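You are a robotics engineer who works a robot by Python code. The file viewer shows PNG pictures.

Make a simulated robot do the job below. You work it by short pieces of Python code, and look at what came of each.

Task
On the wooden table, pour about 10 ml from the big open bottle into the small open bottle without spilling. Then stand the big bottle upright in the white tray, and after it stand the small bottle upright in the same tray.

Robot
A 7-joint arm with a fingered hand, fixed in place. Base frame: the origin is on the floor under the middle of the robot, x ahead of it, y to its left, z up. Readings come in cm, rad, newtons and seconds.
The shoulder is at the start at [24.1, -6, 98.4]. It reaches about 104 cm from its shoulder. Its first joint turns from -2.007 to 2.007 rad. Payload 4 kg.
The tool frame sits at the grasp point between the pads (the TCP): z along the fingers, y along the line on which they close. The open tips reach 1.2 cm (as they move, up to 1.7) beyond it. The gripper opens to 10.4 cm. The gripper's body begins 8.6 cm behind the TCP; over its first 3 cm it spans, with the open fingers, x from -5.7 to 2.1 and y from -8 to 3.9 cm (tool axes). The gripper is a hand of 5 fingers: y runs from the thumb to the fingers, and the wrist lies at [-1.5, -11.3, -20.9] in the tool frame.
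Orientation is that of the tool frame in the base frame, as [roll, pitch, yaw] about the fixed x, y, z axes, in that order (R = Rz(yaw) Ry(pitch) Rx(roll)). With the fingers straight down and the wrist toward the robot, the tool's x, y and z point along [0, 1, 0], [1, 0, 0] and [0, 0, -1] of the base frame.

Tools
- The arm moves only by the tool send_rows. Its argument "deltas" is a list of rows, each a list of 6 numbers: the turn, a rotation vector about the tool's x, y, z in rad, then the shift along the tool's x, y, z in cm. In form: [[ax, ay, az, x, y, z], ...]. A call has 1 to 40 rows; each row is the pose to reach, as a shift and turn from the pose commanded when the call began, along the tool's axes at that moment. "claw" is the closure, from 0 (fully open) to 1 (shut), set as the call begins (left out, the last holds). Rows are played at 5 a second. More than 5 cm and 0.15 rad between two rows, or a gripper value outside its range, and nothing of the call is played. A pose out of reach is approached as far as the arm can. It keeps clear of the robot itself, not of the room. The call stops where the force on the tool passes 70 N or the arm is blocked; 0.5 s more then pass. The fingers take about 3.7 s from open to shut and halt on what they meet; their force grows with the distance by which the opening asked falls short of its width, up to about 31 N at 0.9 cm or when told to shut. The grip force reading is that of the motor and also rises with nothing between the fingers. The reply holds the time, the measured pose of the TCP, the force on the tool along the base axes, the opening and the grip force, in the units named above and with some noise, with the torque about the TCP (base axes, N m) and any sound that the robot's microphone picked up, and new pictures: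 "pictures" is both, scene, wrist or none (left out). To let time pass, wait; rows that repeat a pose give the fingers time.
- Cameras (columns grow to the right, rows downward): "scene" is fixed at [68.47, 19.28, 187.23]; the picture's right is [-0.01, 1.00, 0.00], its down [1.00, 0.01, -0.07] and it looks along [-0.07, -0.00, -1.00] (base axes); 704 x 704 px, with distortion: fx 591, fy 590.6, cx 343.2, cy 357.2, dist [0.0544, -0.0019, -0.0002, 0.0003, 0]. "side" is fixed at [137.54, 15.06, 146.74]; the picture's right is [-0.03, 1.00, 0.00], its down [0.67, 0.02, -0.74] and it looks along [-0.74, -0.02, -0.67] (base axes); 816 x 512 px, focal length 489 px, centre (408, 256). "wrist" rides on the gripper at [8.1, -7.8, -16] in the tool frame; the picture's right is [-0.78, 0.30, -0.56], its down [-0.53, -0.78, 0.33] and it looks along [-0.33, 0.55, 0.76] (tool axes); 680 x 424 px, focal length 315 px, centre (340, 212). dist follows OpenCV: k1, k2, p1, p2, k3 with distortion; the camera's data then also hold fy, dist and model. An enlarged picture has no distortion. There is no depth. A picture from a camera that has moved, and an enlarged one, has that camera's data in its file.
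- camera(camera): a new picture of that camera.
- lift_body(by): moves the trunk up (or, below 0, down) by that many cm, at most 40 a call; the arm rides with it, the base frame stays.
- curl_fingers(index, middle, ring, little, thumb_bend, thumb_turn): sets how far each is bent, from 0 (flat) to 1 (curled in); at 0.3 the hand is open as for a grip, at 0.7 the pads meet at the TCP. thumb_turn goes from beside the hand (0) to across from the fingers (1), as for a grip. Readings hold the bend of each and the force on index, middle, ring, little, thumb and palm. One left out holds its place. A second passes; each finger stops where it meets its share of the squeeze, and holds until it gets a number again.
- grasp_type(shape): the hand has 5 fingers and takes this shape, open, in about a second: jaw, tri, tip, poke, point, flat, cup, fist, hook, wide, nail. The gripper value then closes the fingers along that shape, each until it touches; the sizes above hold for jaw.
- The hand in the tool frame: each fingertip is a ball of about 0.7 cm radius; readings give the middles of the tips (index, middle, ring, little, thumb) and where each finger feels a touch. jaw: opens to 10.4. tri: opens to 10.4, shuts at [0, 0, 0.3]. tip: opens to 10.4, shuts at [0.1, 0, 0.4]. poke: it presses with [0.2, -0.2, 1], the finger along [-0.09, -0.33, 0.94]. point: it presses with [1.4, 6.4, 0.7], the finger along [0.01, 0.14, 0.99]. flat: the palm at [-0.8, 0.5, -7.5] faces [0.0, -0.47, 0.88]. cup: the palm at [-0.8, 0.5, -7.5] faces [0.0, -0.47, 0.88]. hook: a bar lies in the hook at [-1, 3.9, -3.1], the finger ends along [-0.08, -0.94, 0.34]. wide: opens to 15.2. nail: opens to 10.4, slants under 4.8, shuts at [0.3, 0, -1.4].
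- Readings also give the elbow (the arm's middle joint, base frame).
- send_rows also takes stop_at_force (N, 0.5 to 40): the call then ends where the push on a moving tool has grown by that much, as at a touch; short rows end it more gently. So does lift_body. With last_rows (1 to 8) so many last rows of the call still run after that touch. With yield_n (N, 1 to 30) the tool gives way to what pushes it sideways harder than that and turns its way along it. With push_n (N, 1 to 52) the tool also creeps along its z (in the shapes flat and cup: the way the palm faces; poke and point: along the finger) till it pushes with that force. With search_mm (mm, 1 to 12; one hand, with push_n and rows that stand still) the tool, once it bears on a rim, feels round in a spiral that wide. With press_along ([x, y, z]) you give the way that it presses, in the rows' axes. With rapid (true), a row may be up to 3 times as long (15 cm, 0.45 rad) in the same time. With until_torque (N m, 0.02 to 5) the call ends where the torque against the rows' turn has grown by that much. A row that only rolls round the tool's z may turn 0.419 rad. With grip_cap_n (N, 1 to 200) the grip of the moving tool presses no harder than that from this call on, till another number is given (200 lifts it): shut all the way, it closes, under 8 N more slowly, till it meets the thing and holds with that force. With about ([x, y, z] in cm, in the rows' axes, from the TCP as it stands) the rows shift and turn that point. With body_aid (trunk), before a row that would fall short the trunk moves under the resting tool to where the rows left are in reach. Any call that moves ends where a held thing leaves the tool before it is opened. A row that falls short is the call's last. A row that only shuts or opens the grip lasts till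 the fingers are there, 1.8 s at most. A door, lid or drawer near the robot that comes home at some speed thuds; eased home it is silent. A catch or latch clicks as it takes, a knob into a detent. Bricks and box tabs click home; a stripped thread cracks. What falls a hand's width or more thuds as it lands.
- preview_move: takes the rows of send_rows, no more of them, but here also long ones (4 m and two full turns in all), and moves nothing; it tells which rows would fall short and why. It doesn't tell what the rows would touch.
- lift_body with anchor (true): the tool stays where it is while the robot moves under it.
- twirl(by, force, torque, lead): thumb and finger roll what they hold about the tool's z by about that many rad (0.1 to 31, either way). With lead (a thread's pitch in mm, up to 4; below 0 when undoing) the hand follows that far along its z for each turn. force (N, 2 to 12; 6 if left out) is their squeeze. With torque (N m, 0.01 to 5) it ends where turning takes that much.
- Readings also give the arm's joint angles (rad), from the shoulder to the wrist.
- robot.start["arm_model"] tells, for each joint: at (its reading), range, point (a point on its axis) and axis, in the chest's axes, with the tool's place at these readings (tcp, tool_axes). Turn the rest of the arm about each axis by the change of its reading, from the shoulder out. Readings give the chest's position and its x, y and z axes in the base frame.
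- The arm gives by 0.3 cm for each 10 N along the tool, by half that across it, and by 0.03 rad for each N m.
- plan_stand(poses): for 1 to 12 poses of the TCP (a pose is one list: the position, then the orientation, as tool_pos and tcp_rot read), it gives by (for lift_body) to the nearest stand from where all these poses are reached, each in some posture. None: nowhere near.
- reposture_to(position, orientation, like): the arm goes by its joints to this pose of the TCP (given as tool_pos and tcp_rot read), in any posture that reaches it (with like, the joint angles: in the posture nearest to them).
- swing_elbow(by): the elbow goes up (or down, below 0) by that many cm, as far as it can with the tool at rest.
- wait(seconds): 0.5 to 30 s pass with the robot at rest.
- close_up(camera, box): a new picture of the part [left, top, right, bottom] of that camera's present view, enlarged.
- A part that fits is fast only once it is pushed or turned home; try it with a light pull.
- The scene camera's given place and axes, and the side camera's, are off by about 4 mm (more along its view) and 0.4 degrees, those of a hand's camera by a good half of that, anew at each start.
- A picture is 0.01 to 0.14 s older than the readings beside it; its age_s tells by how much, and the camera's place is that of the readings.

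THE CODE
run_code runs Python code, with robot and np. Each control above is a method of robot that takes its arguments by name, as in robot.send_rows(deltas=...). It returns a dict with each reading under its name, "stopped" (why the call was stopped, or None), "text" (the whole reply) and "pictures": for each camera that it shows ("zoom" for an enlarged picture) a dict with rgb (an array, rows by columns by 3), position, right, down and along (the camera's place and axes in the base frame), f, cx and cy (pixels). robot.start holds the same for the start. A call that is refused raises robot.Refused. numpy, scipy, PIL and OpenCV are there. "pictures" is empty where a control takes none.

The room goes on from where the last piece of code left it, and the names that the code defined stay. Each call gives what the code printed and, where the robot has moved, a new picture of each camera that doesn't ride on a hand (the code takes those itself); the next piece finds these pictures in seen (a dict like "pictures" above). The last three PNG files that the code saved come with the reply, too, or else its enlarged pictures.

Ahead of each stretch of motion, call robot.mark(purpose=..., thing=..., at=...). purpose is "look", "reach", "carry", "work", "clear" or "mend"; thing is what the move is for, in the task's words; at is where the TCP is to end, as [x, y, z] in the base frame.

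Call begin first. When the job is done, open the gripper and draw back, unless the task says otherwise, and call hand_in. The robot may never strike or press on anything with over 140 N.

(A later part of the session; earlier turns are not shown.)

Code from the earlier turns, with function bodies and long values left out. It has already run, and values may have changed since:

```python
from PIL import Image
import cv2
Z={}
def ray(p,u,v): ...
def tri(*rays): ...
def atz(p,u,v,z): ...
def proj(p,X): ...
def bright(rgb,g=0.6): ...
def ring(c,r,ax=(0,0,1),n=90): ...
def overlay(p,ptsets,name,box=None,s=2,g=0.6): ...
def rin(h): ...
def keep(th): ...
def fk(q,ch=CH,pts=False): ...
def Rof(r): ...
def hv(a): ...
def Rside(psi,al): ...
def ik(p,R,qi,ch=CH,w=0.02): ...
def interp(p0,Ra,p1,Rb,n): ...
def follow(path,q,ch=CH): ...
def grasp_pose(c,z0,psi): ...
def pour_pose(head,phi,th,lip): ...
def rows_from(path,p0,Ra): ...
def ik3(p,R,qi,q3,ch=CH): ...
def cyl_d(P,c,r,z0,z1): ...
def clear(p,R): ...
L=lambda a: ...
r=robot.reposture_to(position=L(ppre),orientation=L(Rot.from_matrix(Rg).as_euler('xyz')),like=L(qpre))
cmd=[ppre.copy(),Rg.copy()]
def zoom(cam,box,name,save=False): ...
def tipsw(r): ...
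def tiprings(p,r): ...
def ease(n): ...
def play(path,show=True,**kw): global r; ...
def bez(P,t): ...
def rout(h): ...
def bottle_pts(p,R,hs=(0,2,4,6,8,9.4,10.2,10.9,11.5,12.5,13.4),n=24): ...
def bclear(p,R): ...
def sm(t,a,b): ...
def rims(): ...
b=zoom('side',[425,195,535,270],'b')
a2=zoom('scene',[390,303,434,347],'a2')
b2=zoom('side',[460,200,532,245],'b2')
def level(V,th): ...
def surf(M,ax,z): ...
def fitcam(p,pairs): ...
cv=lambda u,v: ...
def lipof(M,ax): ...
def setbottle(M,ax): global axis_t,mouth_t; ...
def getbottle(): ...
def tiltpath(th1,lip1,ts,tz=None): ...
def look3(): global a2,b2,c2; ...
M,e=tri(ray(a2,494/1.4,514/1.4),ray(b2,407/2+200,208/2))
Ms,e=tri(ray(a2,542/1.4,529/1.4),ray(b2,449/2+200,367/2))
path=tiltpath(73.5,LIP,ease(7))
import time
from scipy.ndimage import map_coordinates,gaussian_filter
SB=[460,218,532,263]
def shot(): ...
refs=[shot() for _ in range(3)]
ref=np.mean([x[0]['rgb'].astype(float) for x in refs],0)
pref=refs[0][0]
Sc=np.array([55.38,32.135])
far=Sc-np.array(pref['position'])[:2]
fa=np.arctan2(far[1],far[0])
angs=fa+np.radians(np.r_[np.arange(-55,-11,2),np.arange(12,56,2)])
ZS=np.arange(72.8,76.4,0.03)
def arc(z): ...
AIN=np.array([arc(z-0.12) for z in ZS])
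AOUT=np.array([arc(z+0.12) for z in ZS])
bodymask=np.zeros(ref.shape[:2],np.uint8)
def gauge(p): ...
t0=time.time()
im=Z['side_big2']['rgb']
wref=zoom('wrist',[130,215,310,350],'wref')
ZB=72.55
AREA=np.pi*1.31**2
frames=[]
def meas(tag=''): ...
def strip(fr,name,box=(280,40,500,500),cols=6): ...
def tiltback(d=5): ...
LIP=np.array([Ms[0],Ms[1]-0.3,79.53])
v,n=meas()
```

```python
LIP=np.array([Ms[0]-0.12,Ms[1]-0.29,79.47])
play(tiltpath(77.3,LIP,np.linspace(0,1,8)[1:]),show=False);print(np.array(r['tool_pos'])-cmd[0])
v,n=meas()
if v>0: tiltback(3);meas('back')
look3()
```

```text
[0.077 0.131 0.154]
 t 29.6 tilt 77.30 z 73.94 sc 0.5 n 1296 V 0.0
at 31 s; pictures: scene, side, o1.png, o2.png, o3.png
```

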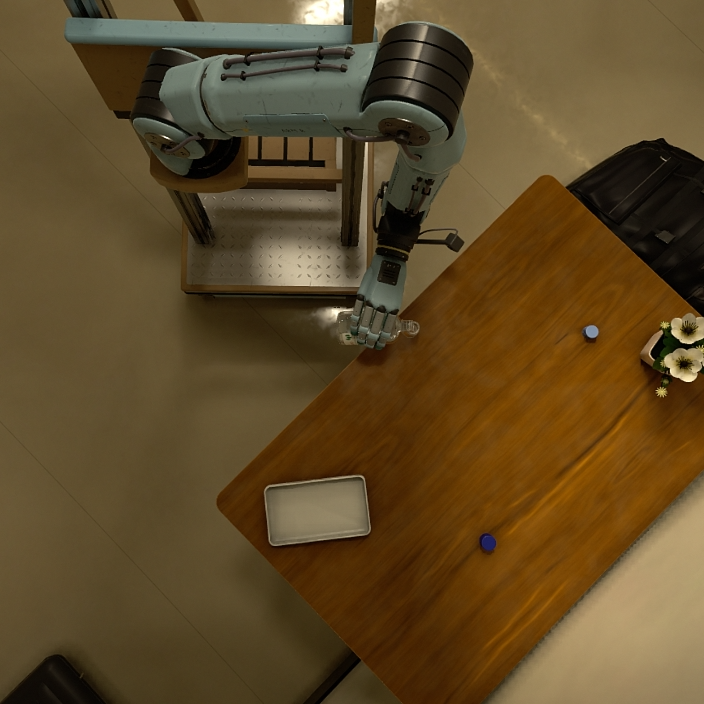

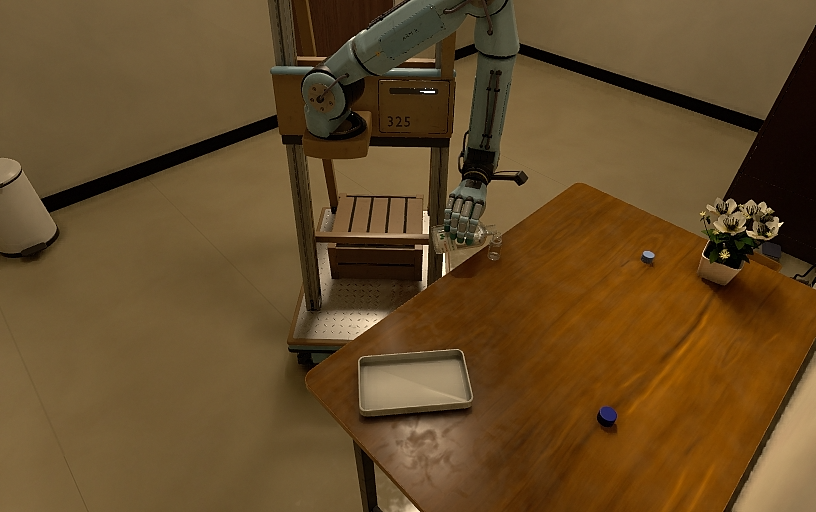

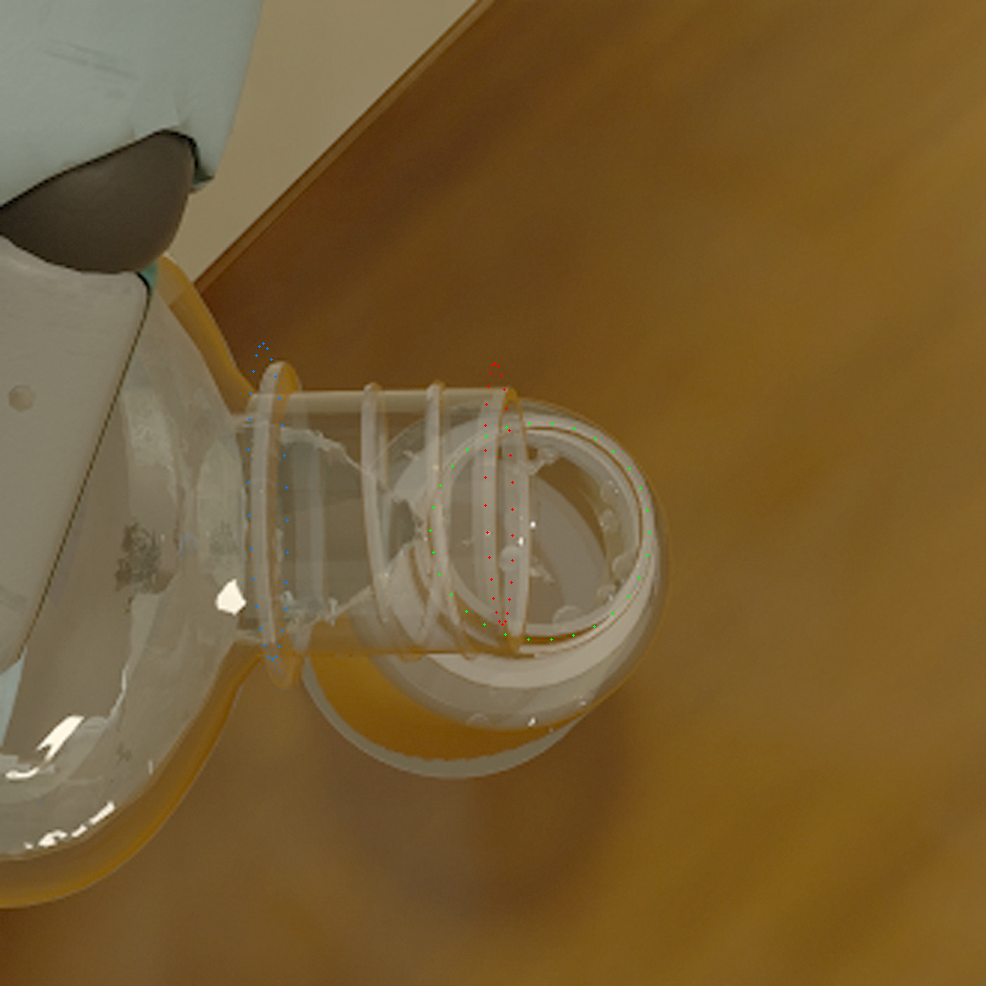

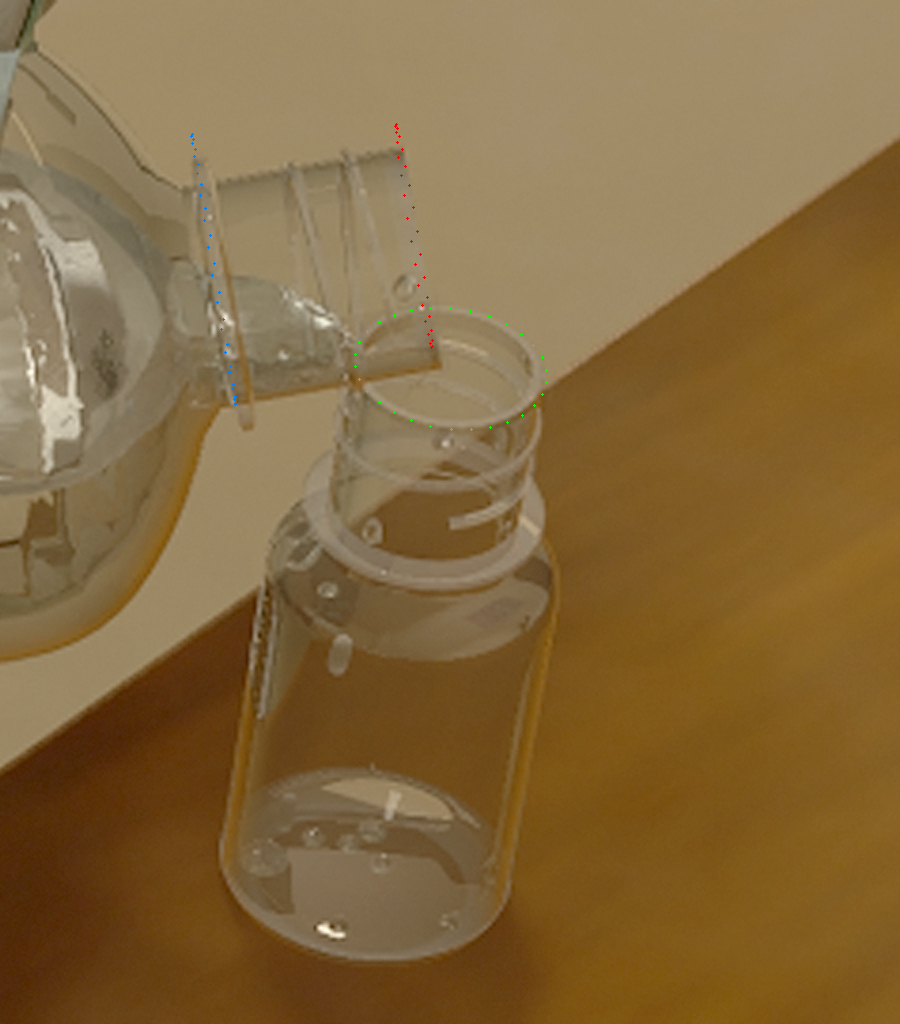

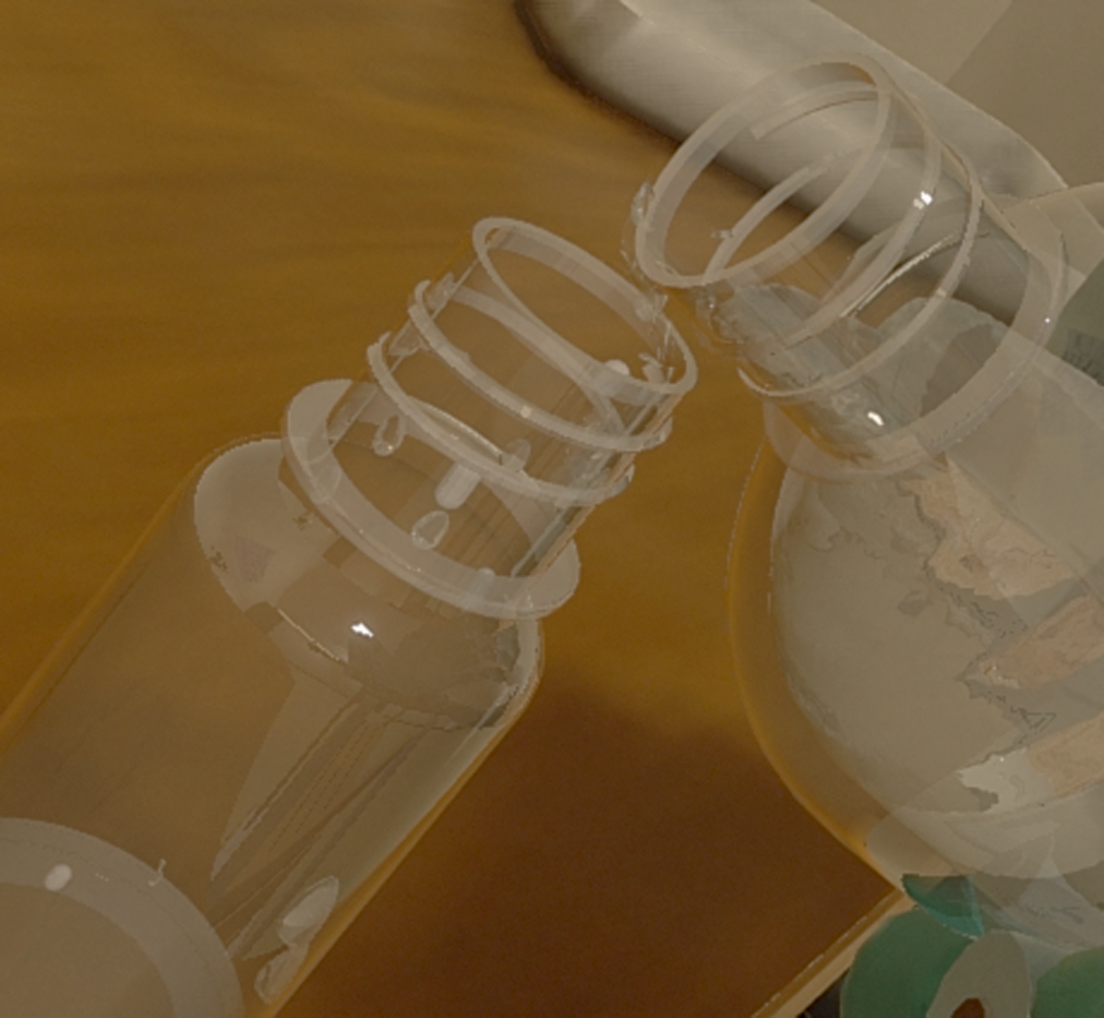

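```python
frames.clear()
v,n=meas();back=False
for k in range(3):
    if v>=6.5: break
    th=lipof(*getbottle())[2]
    if v<3 and th<77.8:
        play(tiltpath(th+0.3,None,[0.5,1]),show=False)
    else:
        r=robot.wait(seconds=0.5)
    v,n=meas()
if v>=5.0:
    tiltback(2.5);back=True;meas('back')
print(back,np.array(r['tool_pos'])-cmd[0])
strip(frames,'o1')
```

```text
t 29.6 tilt 77.30 z 73.16 sc 0.6 n 311 V 0.0
 t 32.7 tilt 77.60 z 73.10 sc 0.4 n 875 V 0.0
 t 34.0 tilt 77.90 z 76.34 sc 0.6 n 317 V 0.0
 t 35.1 tilt 77.90 z 76.34 sc 0.5 n 312 V 0.0
False [-0.034 -0.086  0.138]
at 35 s; pictures: scene, side, o1.png
```

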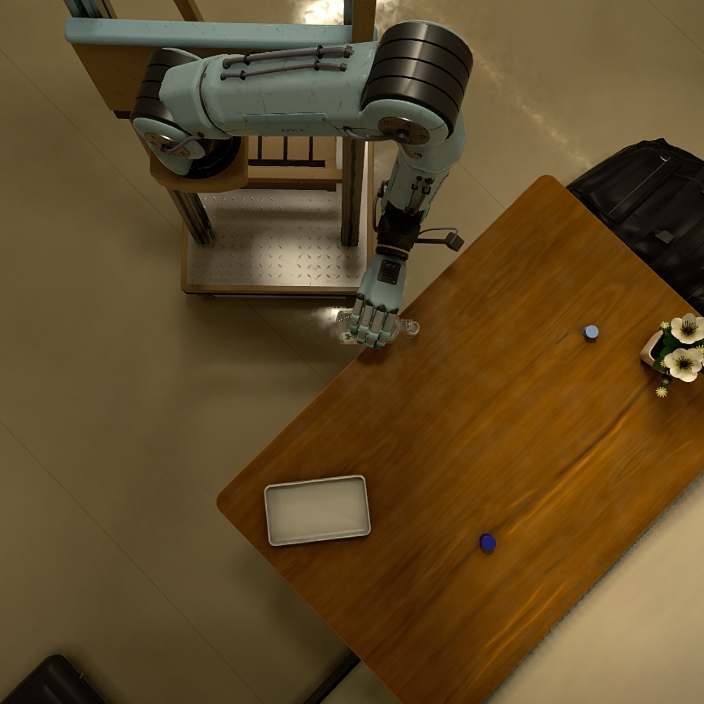

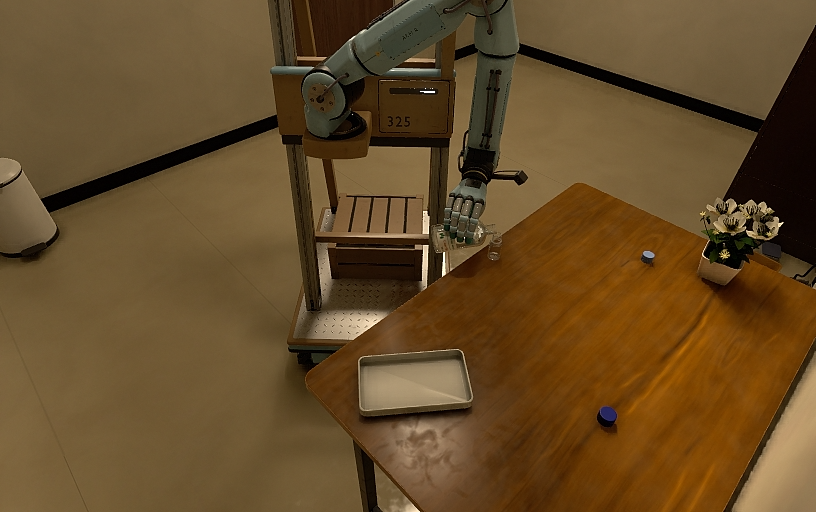

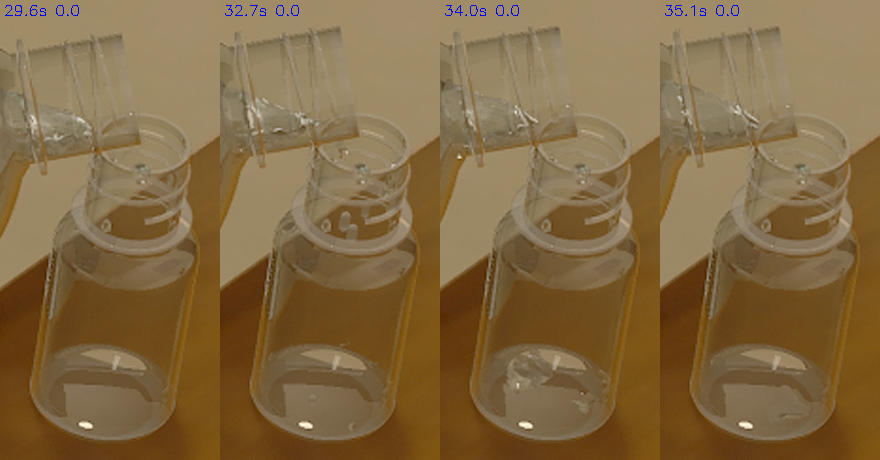

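```python
look3()
wz=zoom('wrist',[110,195,340,365],'wz');overlay(wz,[],'o3',None,1.8)
```

```text
at 35 s; pictures: o1.png, o2.png, o3.png
```

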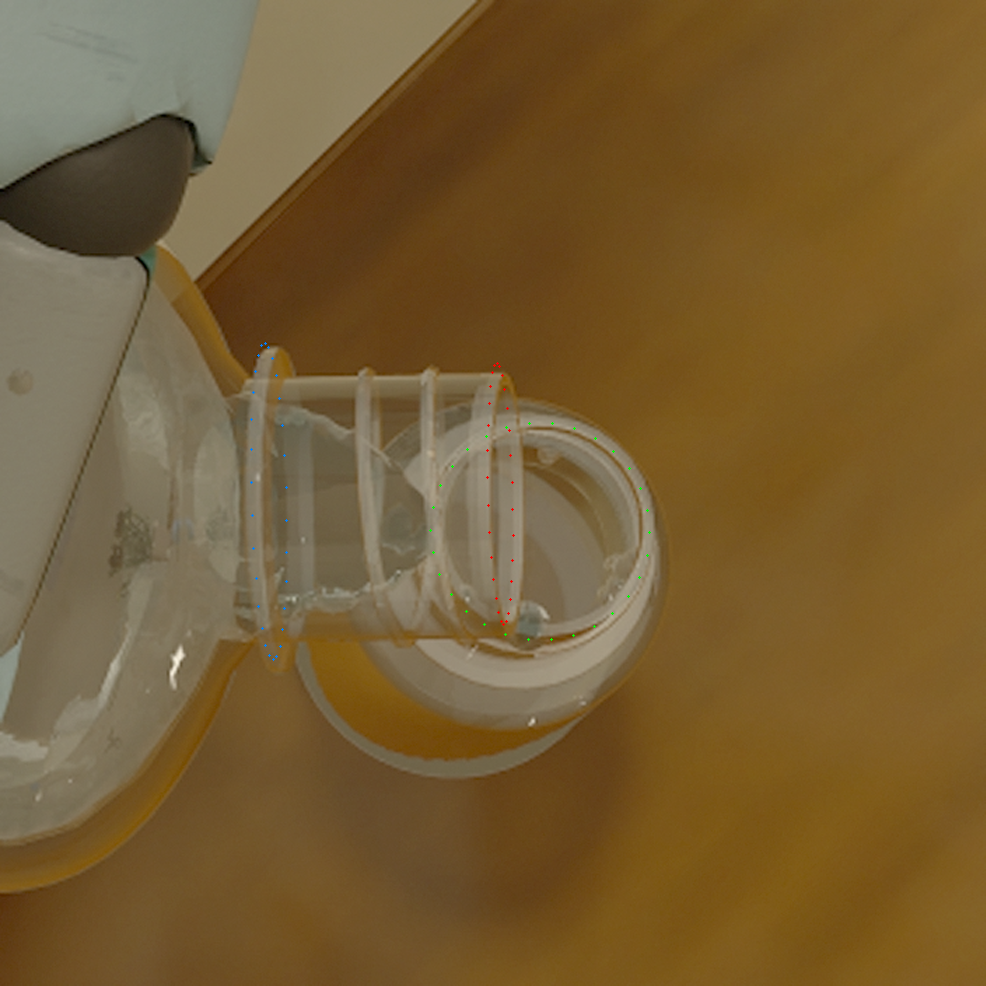

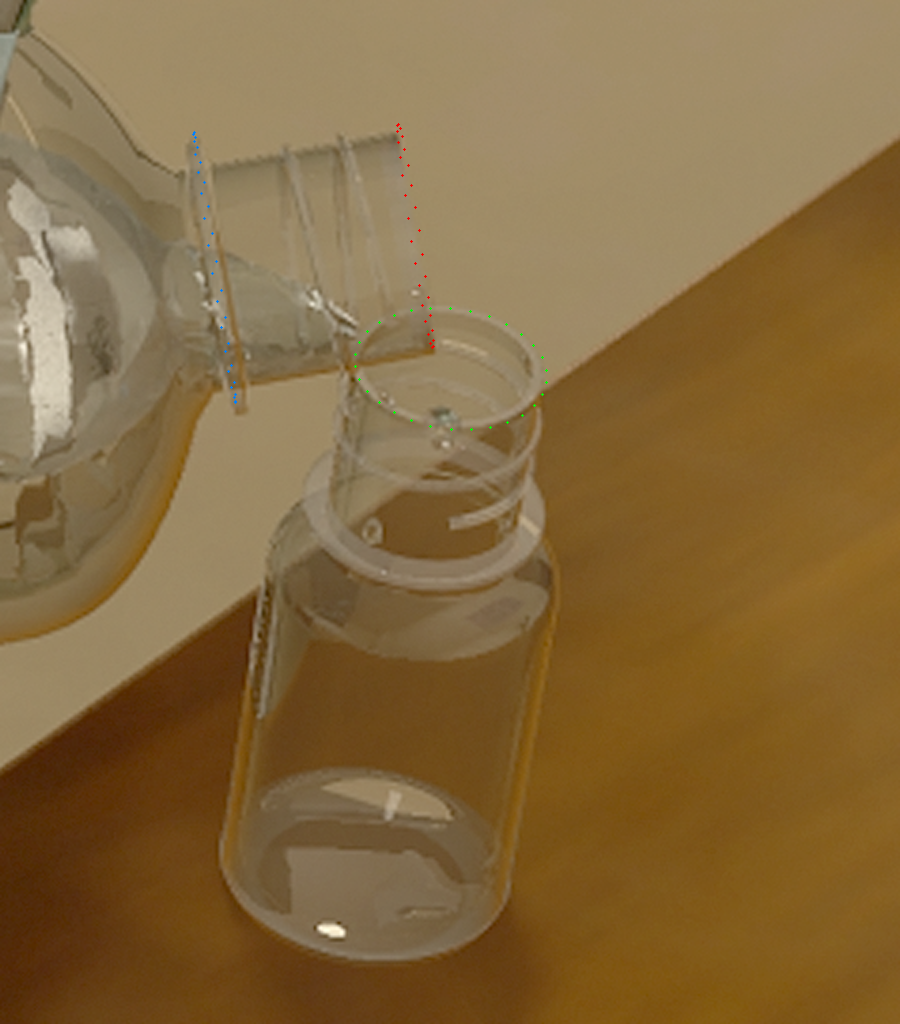

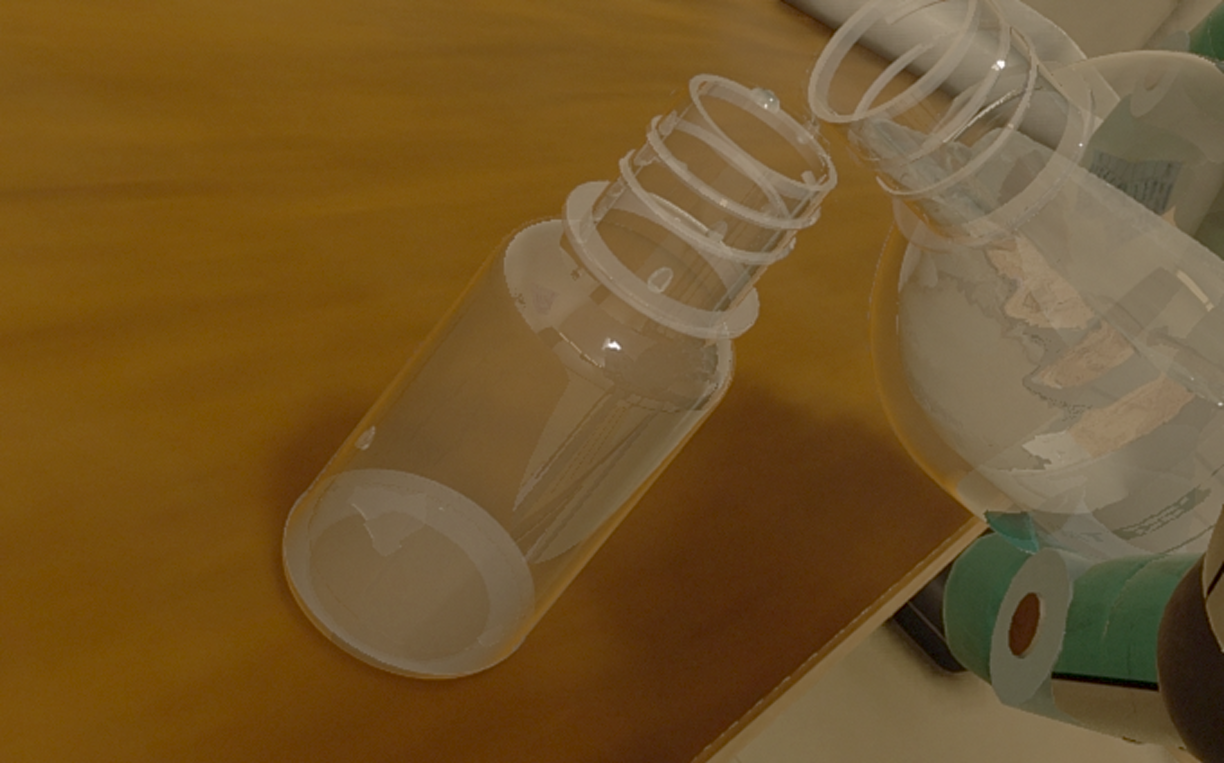

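```python
frames.clear()
LIP=np.array([Ms[0]-0.12,Ms[1]-0.23,79.40])
play(tiltpath(78.6,LIP,np.linspace(0,1,6)[1:]),show=False);print(np.array(r['tool_pos'])-cmd[0],r['tcp_rot'])
for k in range(4):
    v,n=meas()
    if v>7.5: tiltback(2.5);meas('back');break
strip(frames,'o1')
wz=zoom('wrist',[110,195,340,365],'wz');overlay(wz,[],'o3',None,1.8)
```

```text
[0.076 0.029 0.021] [2.369, 0.063, 1.328]
 t 36.6 tilt 78.60 z 72.86 sc 1.6 n 663 V 0.0
 t 36.6 tilt 78.60 z 75.56 sc 0.5 n 771 V 0.0
 t 36.6 tilt 78.60 z 72.86 sc 7.2 n 404 V 1.7
 t 36.6 tilt 78.60 z 72.86 sc 7.0 n 416 V 1.7
at 37 s; pictures: scene, side, o1.png, o3.png
```

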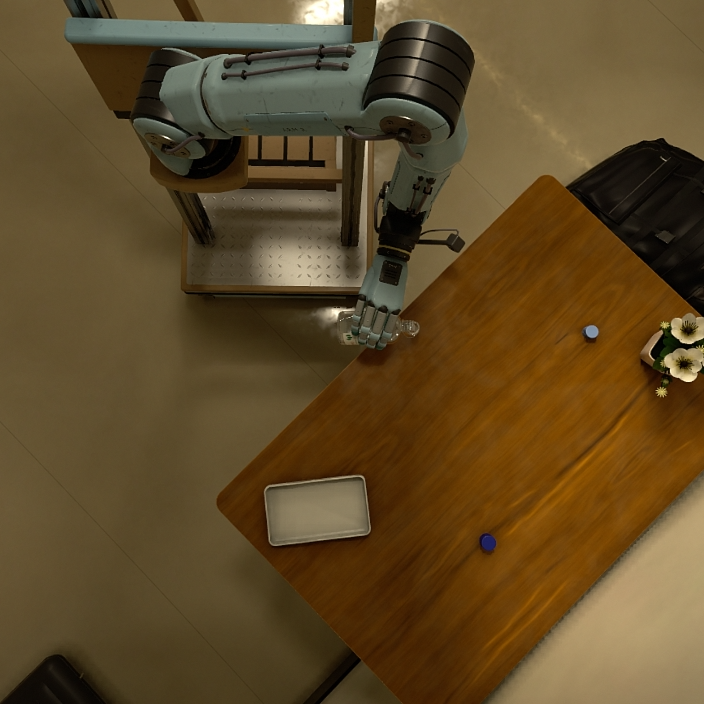

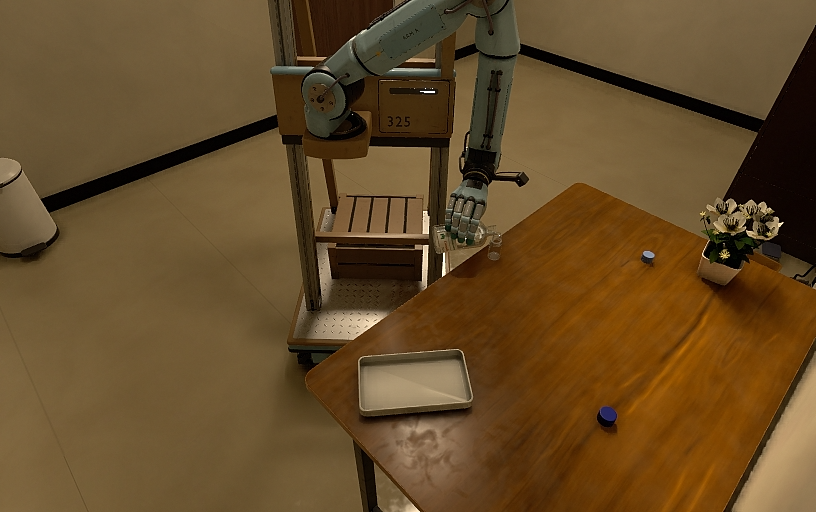

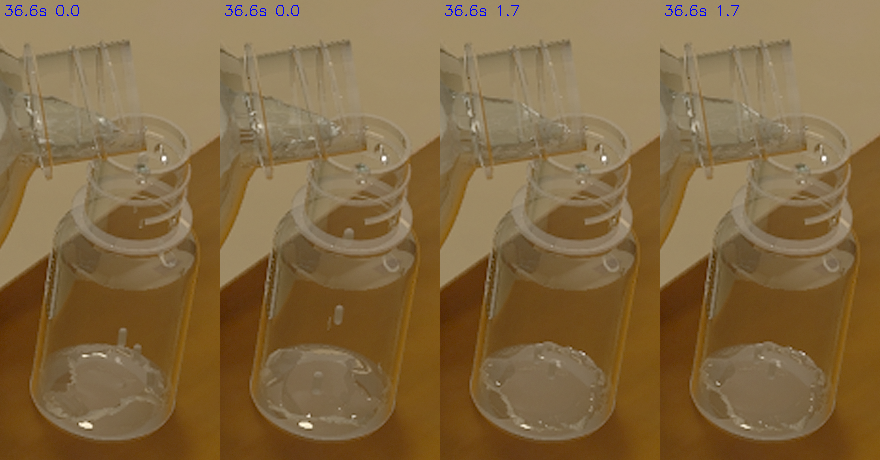

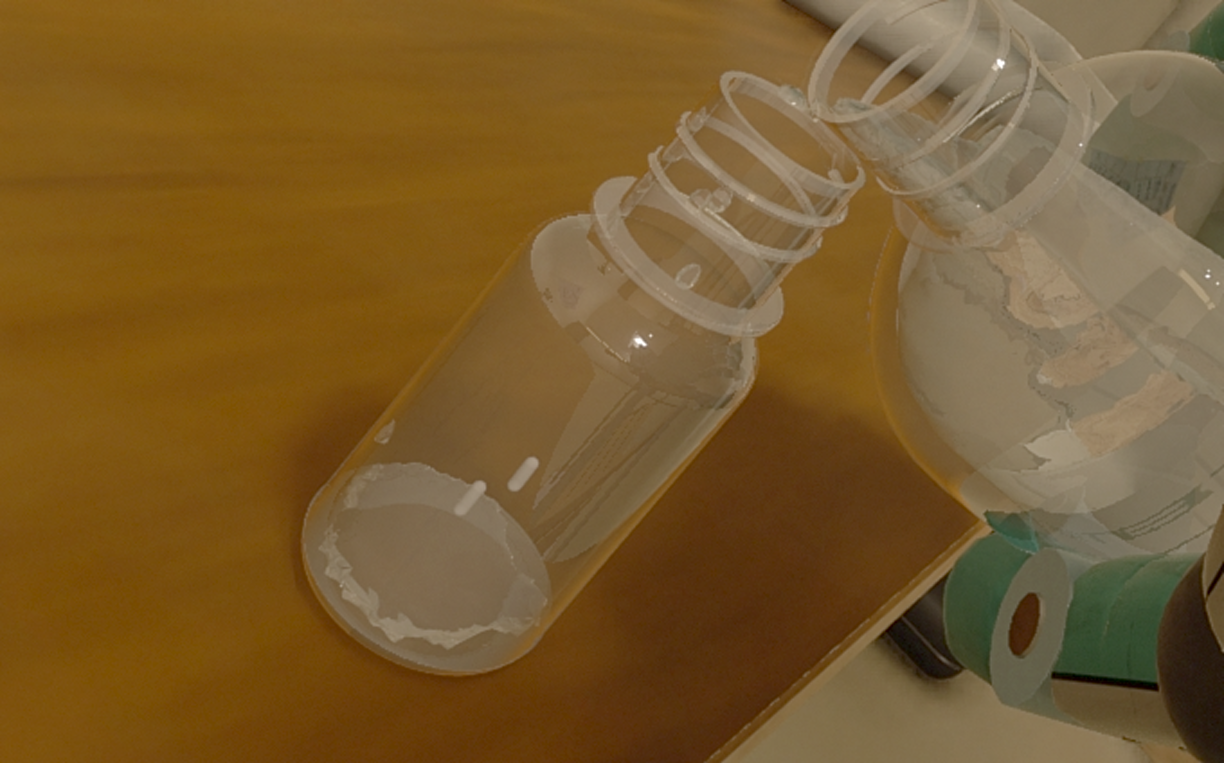

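```python
frames.clear()
LIP=np.array([Ms[0]-0.12,Ms[1]-0.25,79.41])
play(tiltpath(79.3,LIP,np.linspace(0,1,7)[1:]),show=False);print(np.array(r['tool_pos'])-cmd[0],r['tcp_rot'])
for k in range(5):
    v,n=meas()
    if v>7.5: tiltback(2.5);meas('back');break
strip(frames,'o1')
wz=zoom('wrist',[110,195,340,365],'wz');overlay(wz,[],'o3',None,1.8)
```

```text
[ 0.016 -0.047 -0.006] [2.367, 0.069, 1.328]
 t 38.7 tilt 79.30 z 72.98 sc 23.7 n 1888 V 2.3
 t 38.7 tilt 79.30 z 73.04 sc 12.1 n 1439 V 2.6
 t 38.7 tilt 79.30 z 73.10 sc 31.7 n 1615 V 3.0
 t 38.7 tilt 79.30 z 73.28 sc 15.1 n 1692 V 3.9
 t 38.7 tilt 79.30 z 73.22 sc 35.5 n 1851 V 3.6
at 42 s; pictures: scene, side, o1.png, o3.png
```

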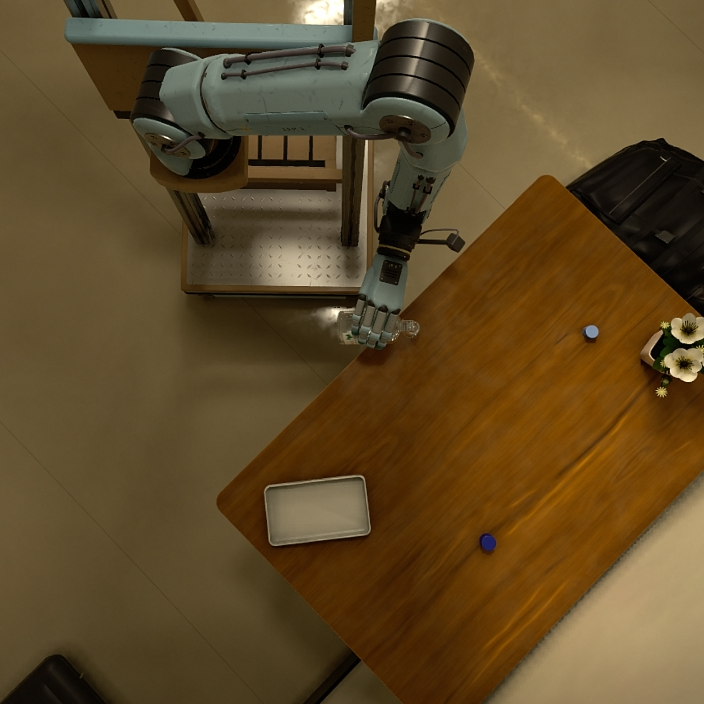

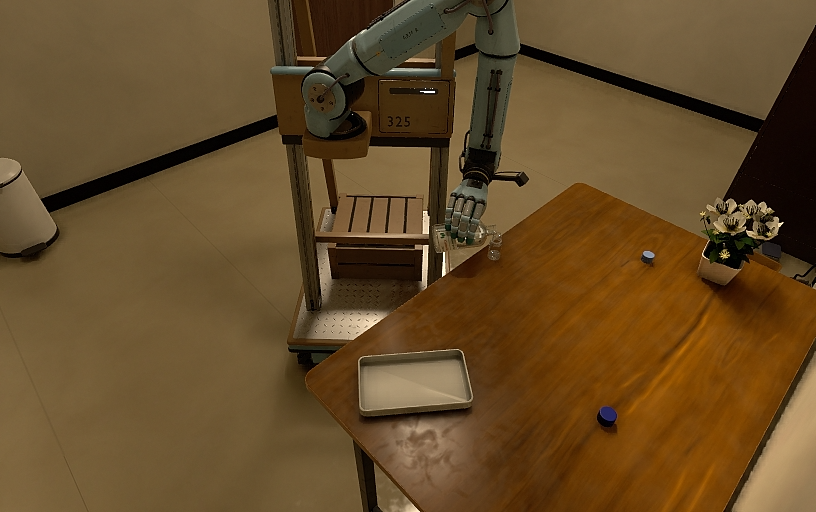

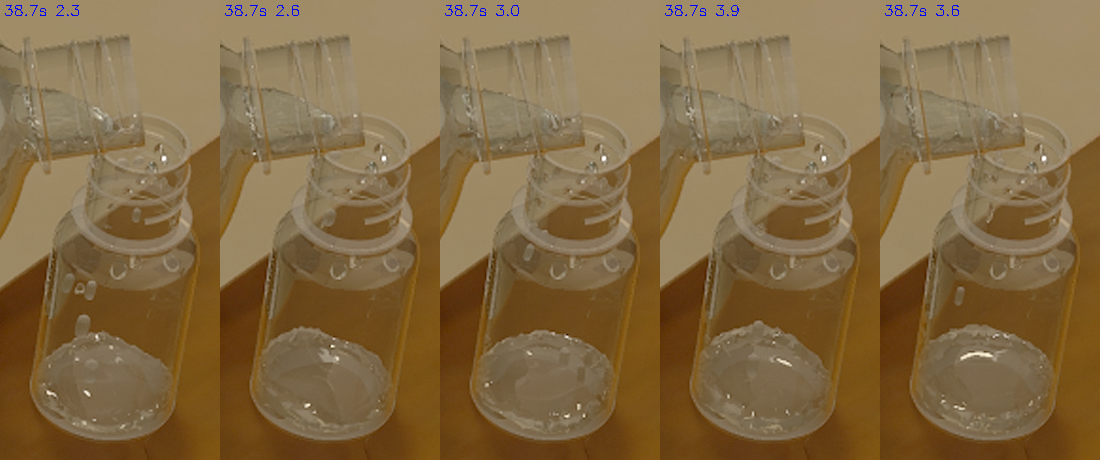

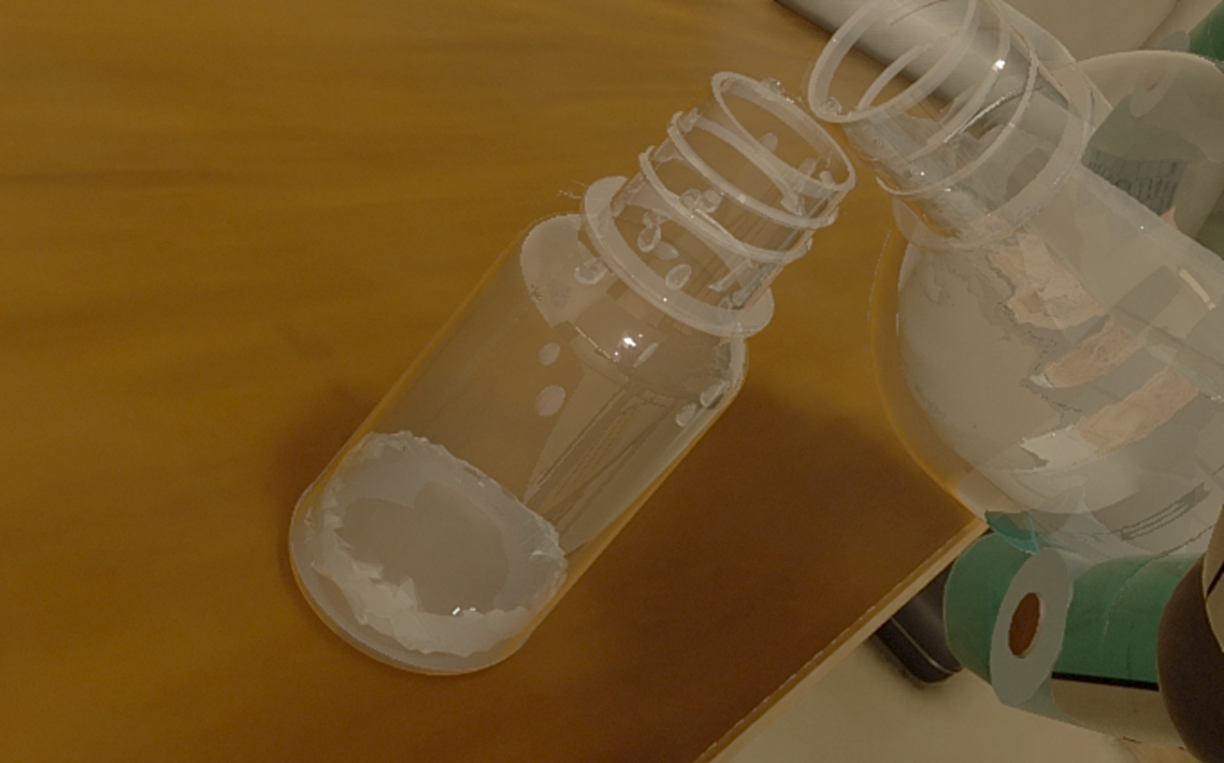

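```python
def enh(rgb,box,s):
    im=rgb[box[1]:box[3],box[0]:box[2]].astype(np.float32)
    im=cv2.resize(im,None,fx=s,fy=s,interpolation=cv2.INTER_CUBIC)
    lo=np.percentile(im,0.5,axis=(0,1));hi=np.percentile(im,98.5,axis=(0,1))
    return (np.clip((im-lo)/(hi-lo),0,1)**0.8*255).astype(np.uint8)
def ov2(p,rgb,sets,name,box,s):
    im=np.ascontiguousarray(enh(rgb,box,s));cols=[(255,0,0),(0,255,0),(0,128,255),(255,0,255),(0,255,255),(255,255,0)]
    for i,P in enumerate(sets):
        for u,v in proj(p,P): cv2.circle(im,(int(round((u-box[0])*s)),int(round((v-box[1])*s))),2,cols[i%6],-1)
    Image.fromarray(im).save(name+'.png')
wc=fitcam(wref,[(np.array([*Sc,79.0]),np.array([851,76])/1.8),(np.array([*Sc,77.2]),np.array([737,240])/1.8),(np.array([*Sc,72.57]),np.array([461,635])/1.8)])
sets=[ring([*Sc,72.45],1.41,n=36),ring([*Sc,72.70],1.41,n=36),ring([*Sc,79.0],0.91,n=24),ring([*Sc,79.0],0.81,n=24)]
ov2(wc,wref['rgb'],sets,'o1',[150,250,370,424],5)
ov2(pref,ref,sets,'o2',[295,350,475,495],6)
ov2(Z['scene_small'],Z['scene_small']['rgb'],sets,'o3',[220,230,450,460],4)
```

```text
cam fit [ 0.317  0.307 -0.516 -0.    -0.001  0.001] [ 0.282 -0.278 -0.5    0.489  0.183 -0.207]
at 42 s; pictures: o1.png, o2.png, o3.png
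```

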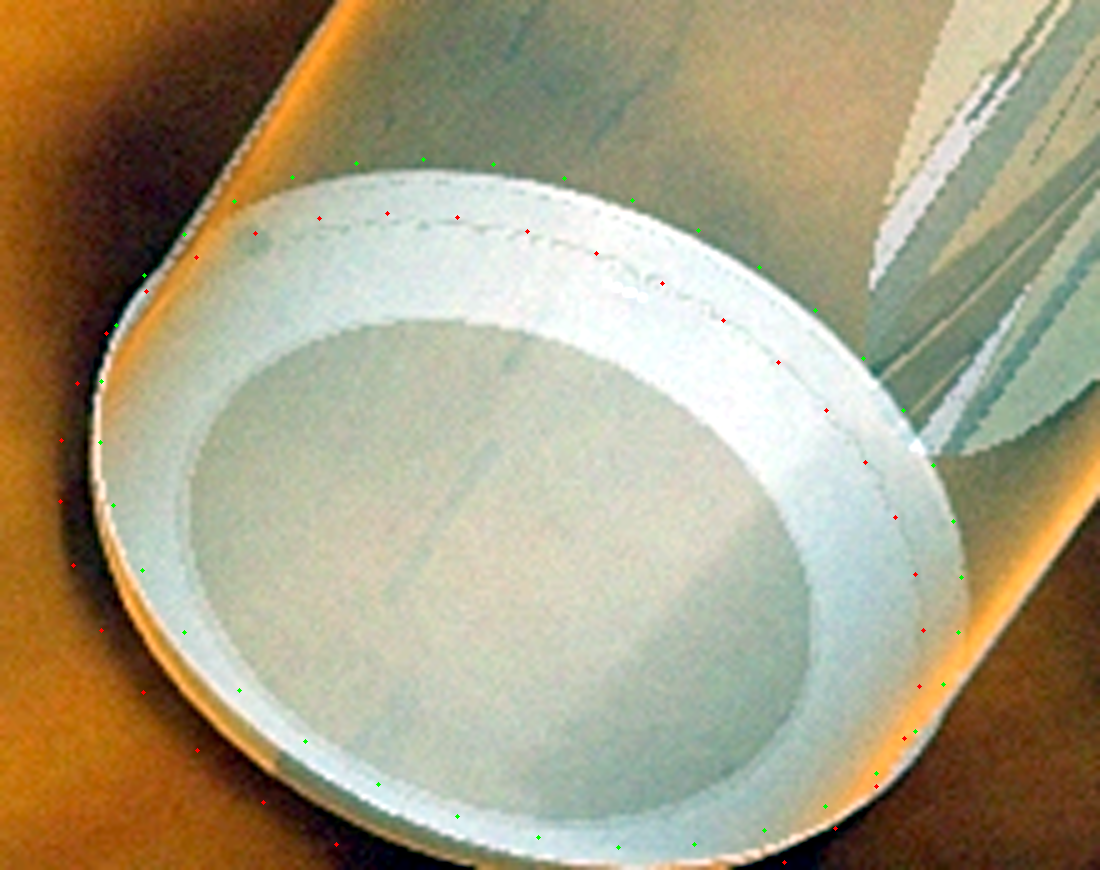

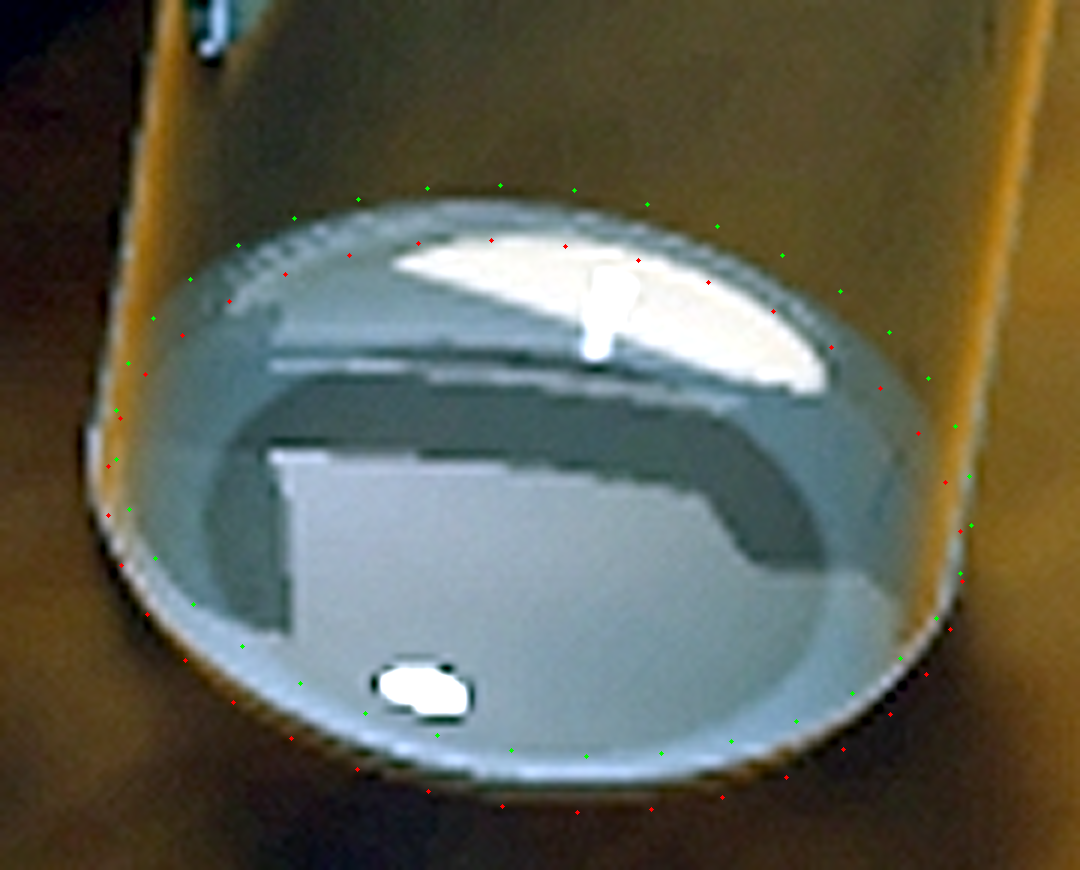

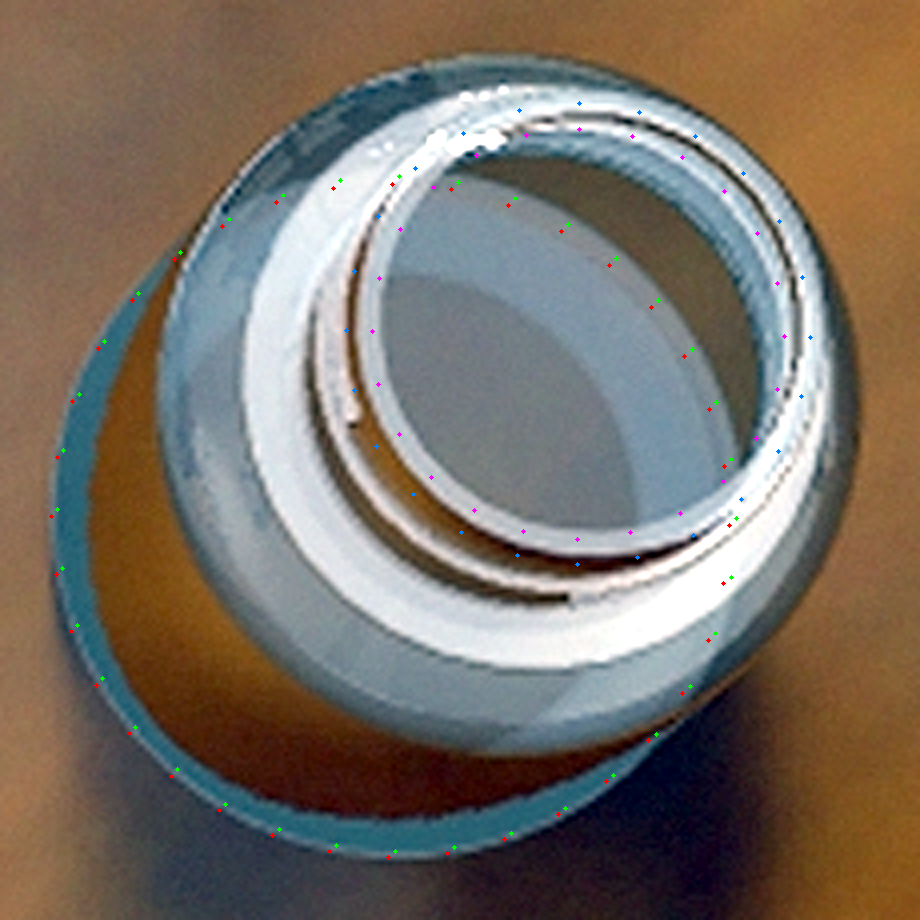

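```python
frames.clear();hist=[];done=False
v,n=meas();hist.append(v)
since=9
for k in range(40):
    vs=np.mean(hist[-2:])
    if vs>=9.55: done=True;break
    th=lipof(*getbottle())[2]
    slow=len(hist)<2 or (since>=3 and np.mean(hist[-2:])-np.mean(hist[-4:-2])<0.45)
    if slow and th<80.6:
        d=0.45 if vs<6.5 else (0.25 if vs<8.5 else 0.1)
        play(tiltpath(th+d,None,[0.33,0.67,1]),show=False);since=0
    v,n=meas();hist.append(v if v>0 else hist[-1]);since+=1
    if slow and th>=80.6: break
lip,_,th=lipof(*getbottle())
play(tiltpath(73,lip+[0,0,0.25],[0.2,0.45,0.7,0.9,1.0]),show=False)
print(done);meas('back');meas('back')
strip(frames[-12:],'o1')
wz=zoom('wrist',[110,195,340,365],'wz');overlay(wz,[],'o3',None,1.8)
```

```text
t 38.7 tilt 79.30 z 73.64 sc 29.2 n 2961 V 5.9
 t 46.4 tilt 79.75 z 73.76 sc 27.9 n 3740 V 6.5
 t 46.4 tilt 79.75 z 73.64 sc 26.7 n 3586 V 5.9
 t 46.4 tilt 79.75 z 73.79 sc 24.8 n 4016 V 6.7
 t 48.6 tilt 80.20 z 74.30 sc 25.3 n 6906 V 9.4
 t 48.6 tilt 80.20 z 74.42 sc 26.1 n 6301 V 10.1
True
back t 50.9 tilt 73.00 z 75.02 sc 15.3 n 7787 V 13.3
back t 50.9 tilt 73.00 z 75.02 sc 14.9 n 7790 V 13.3
at 51 s; pictures: scene, side, o1.png, o3.png
```

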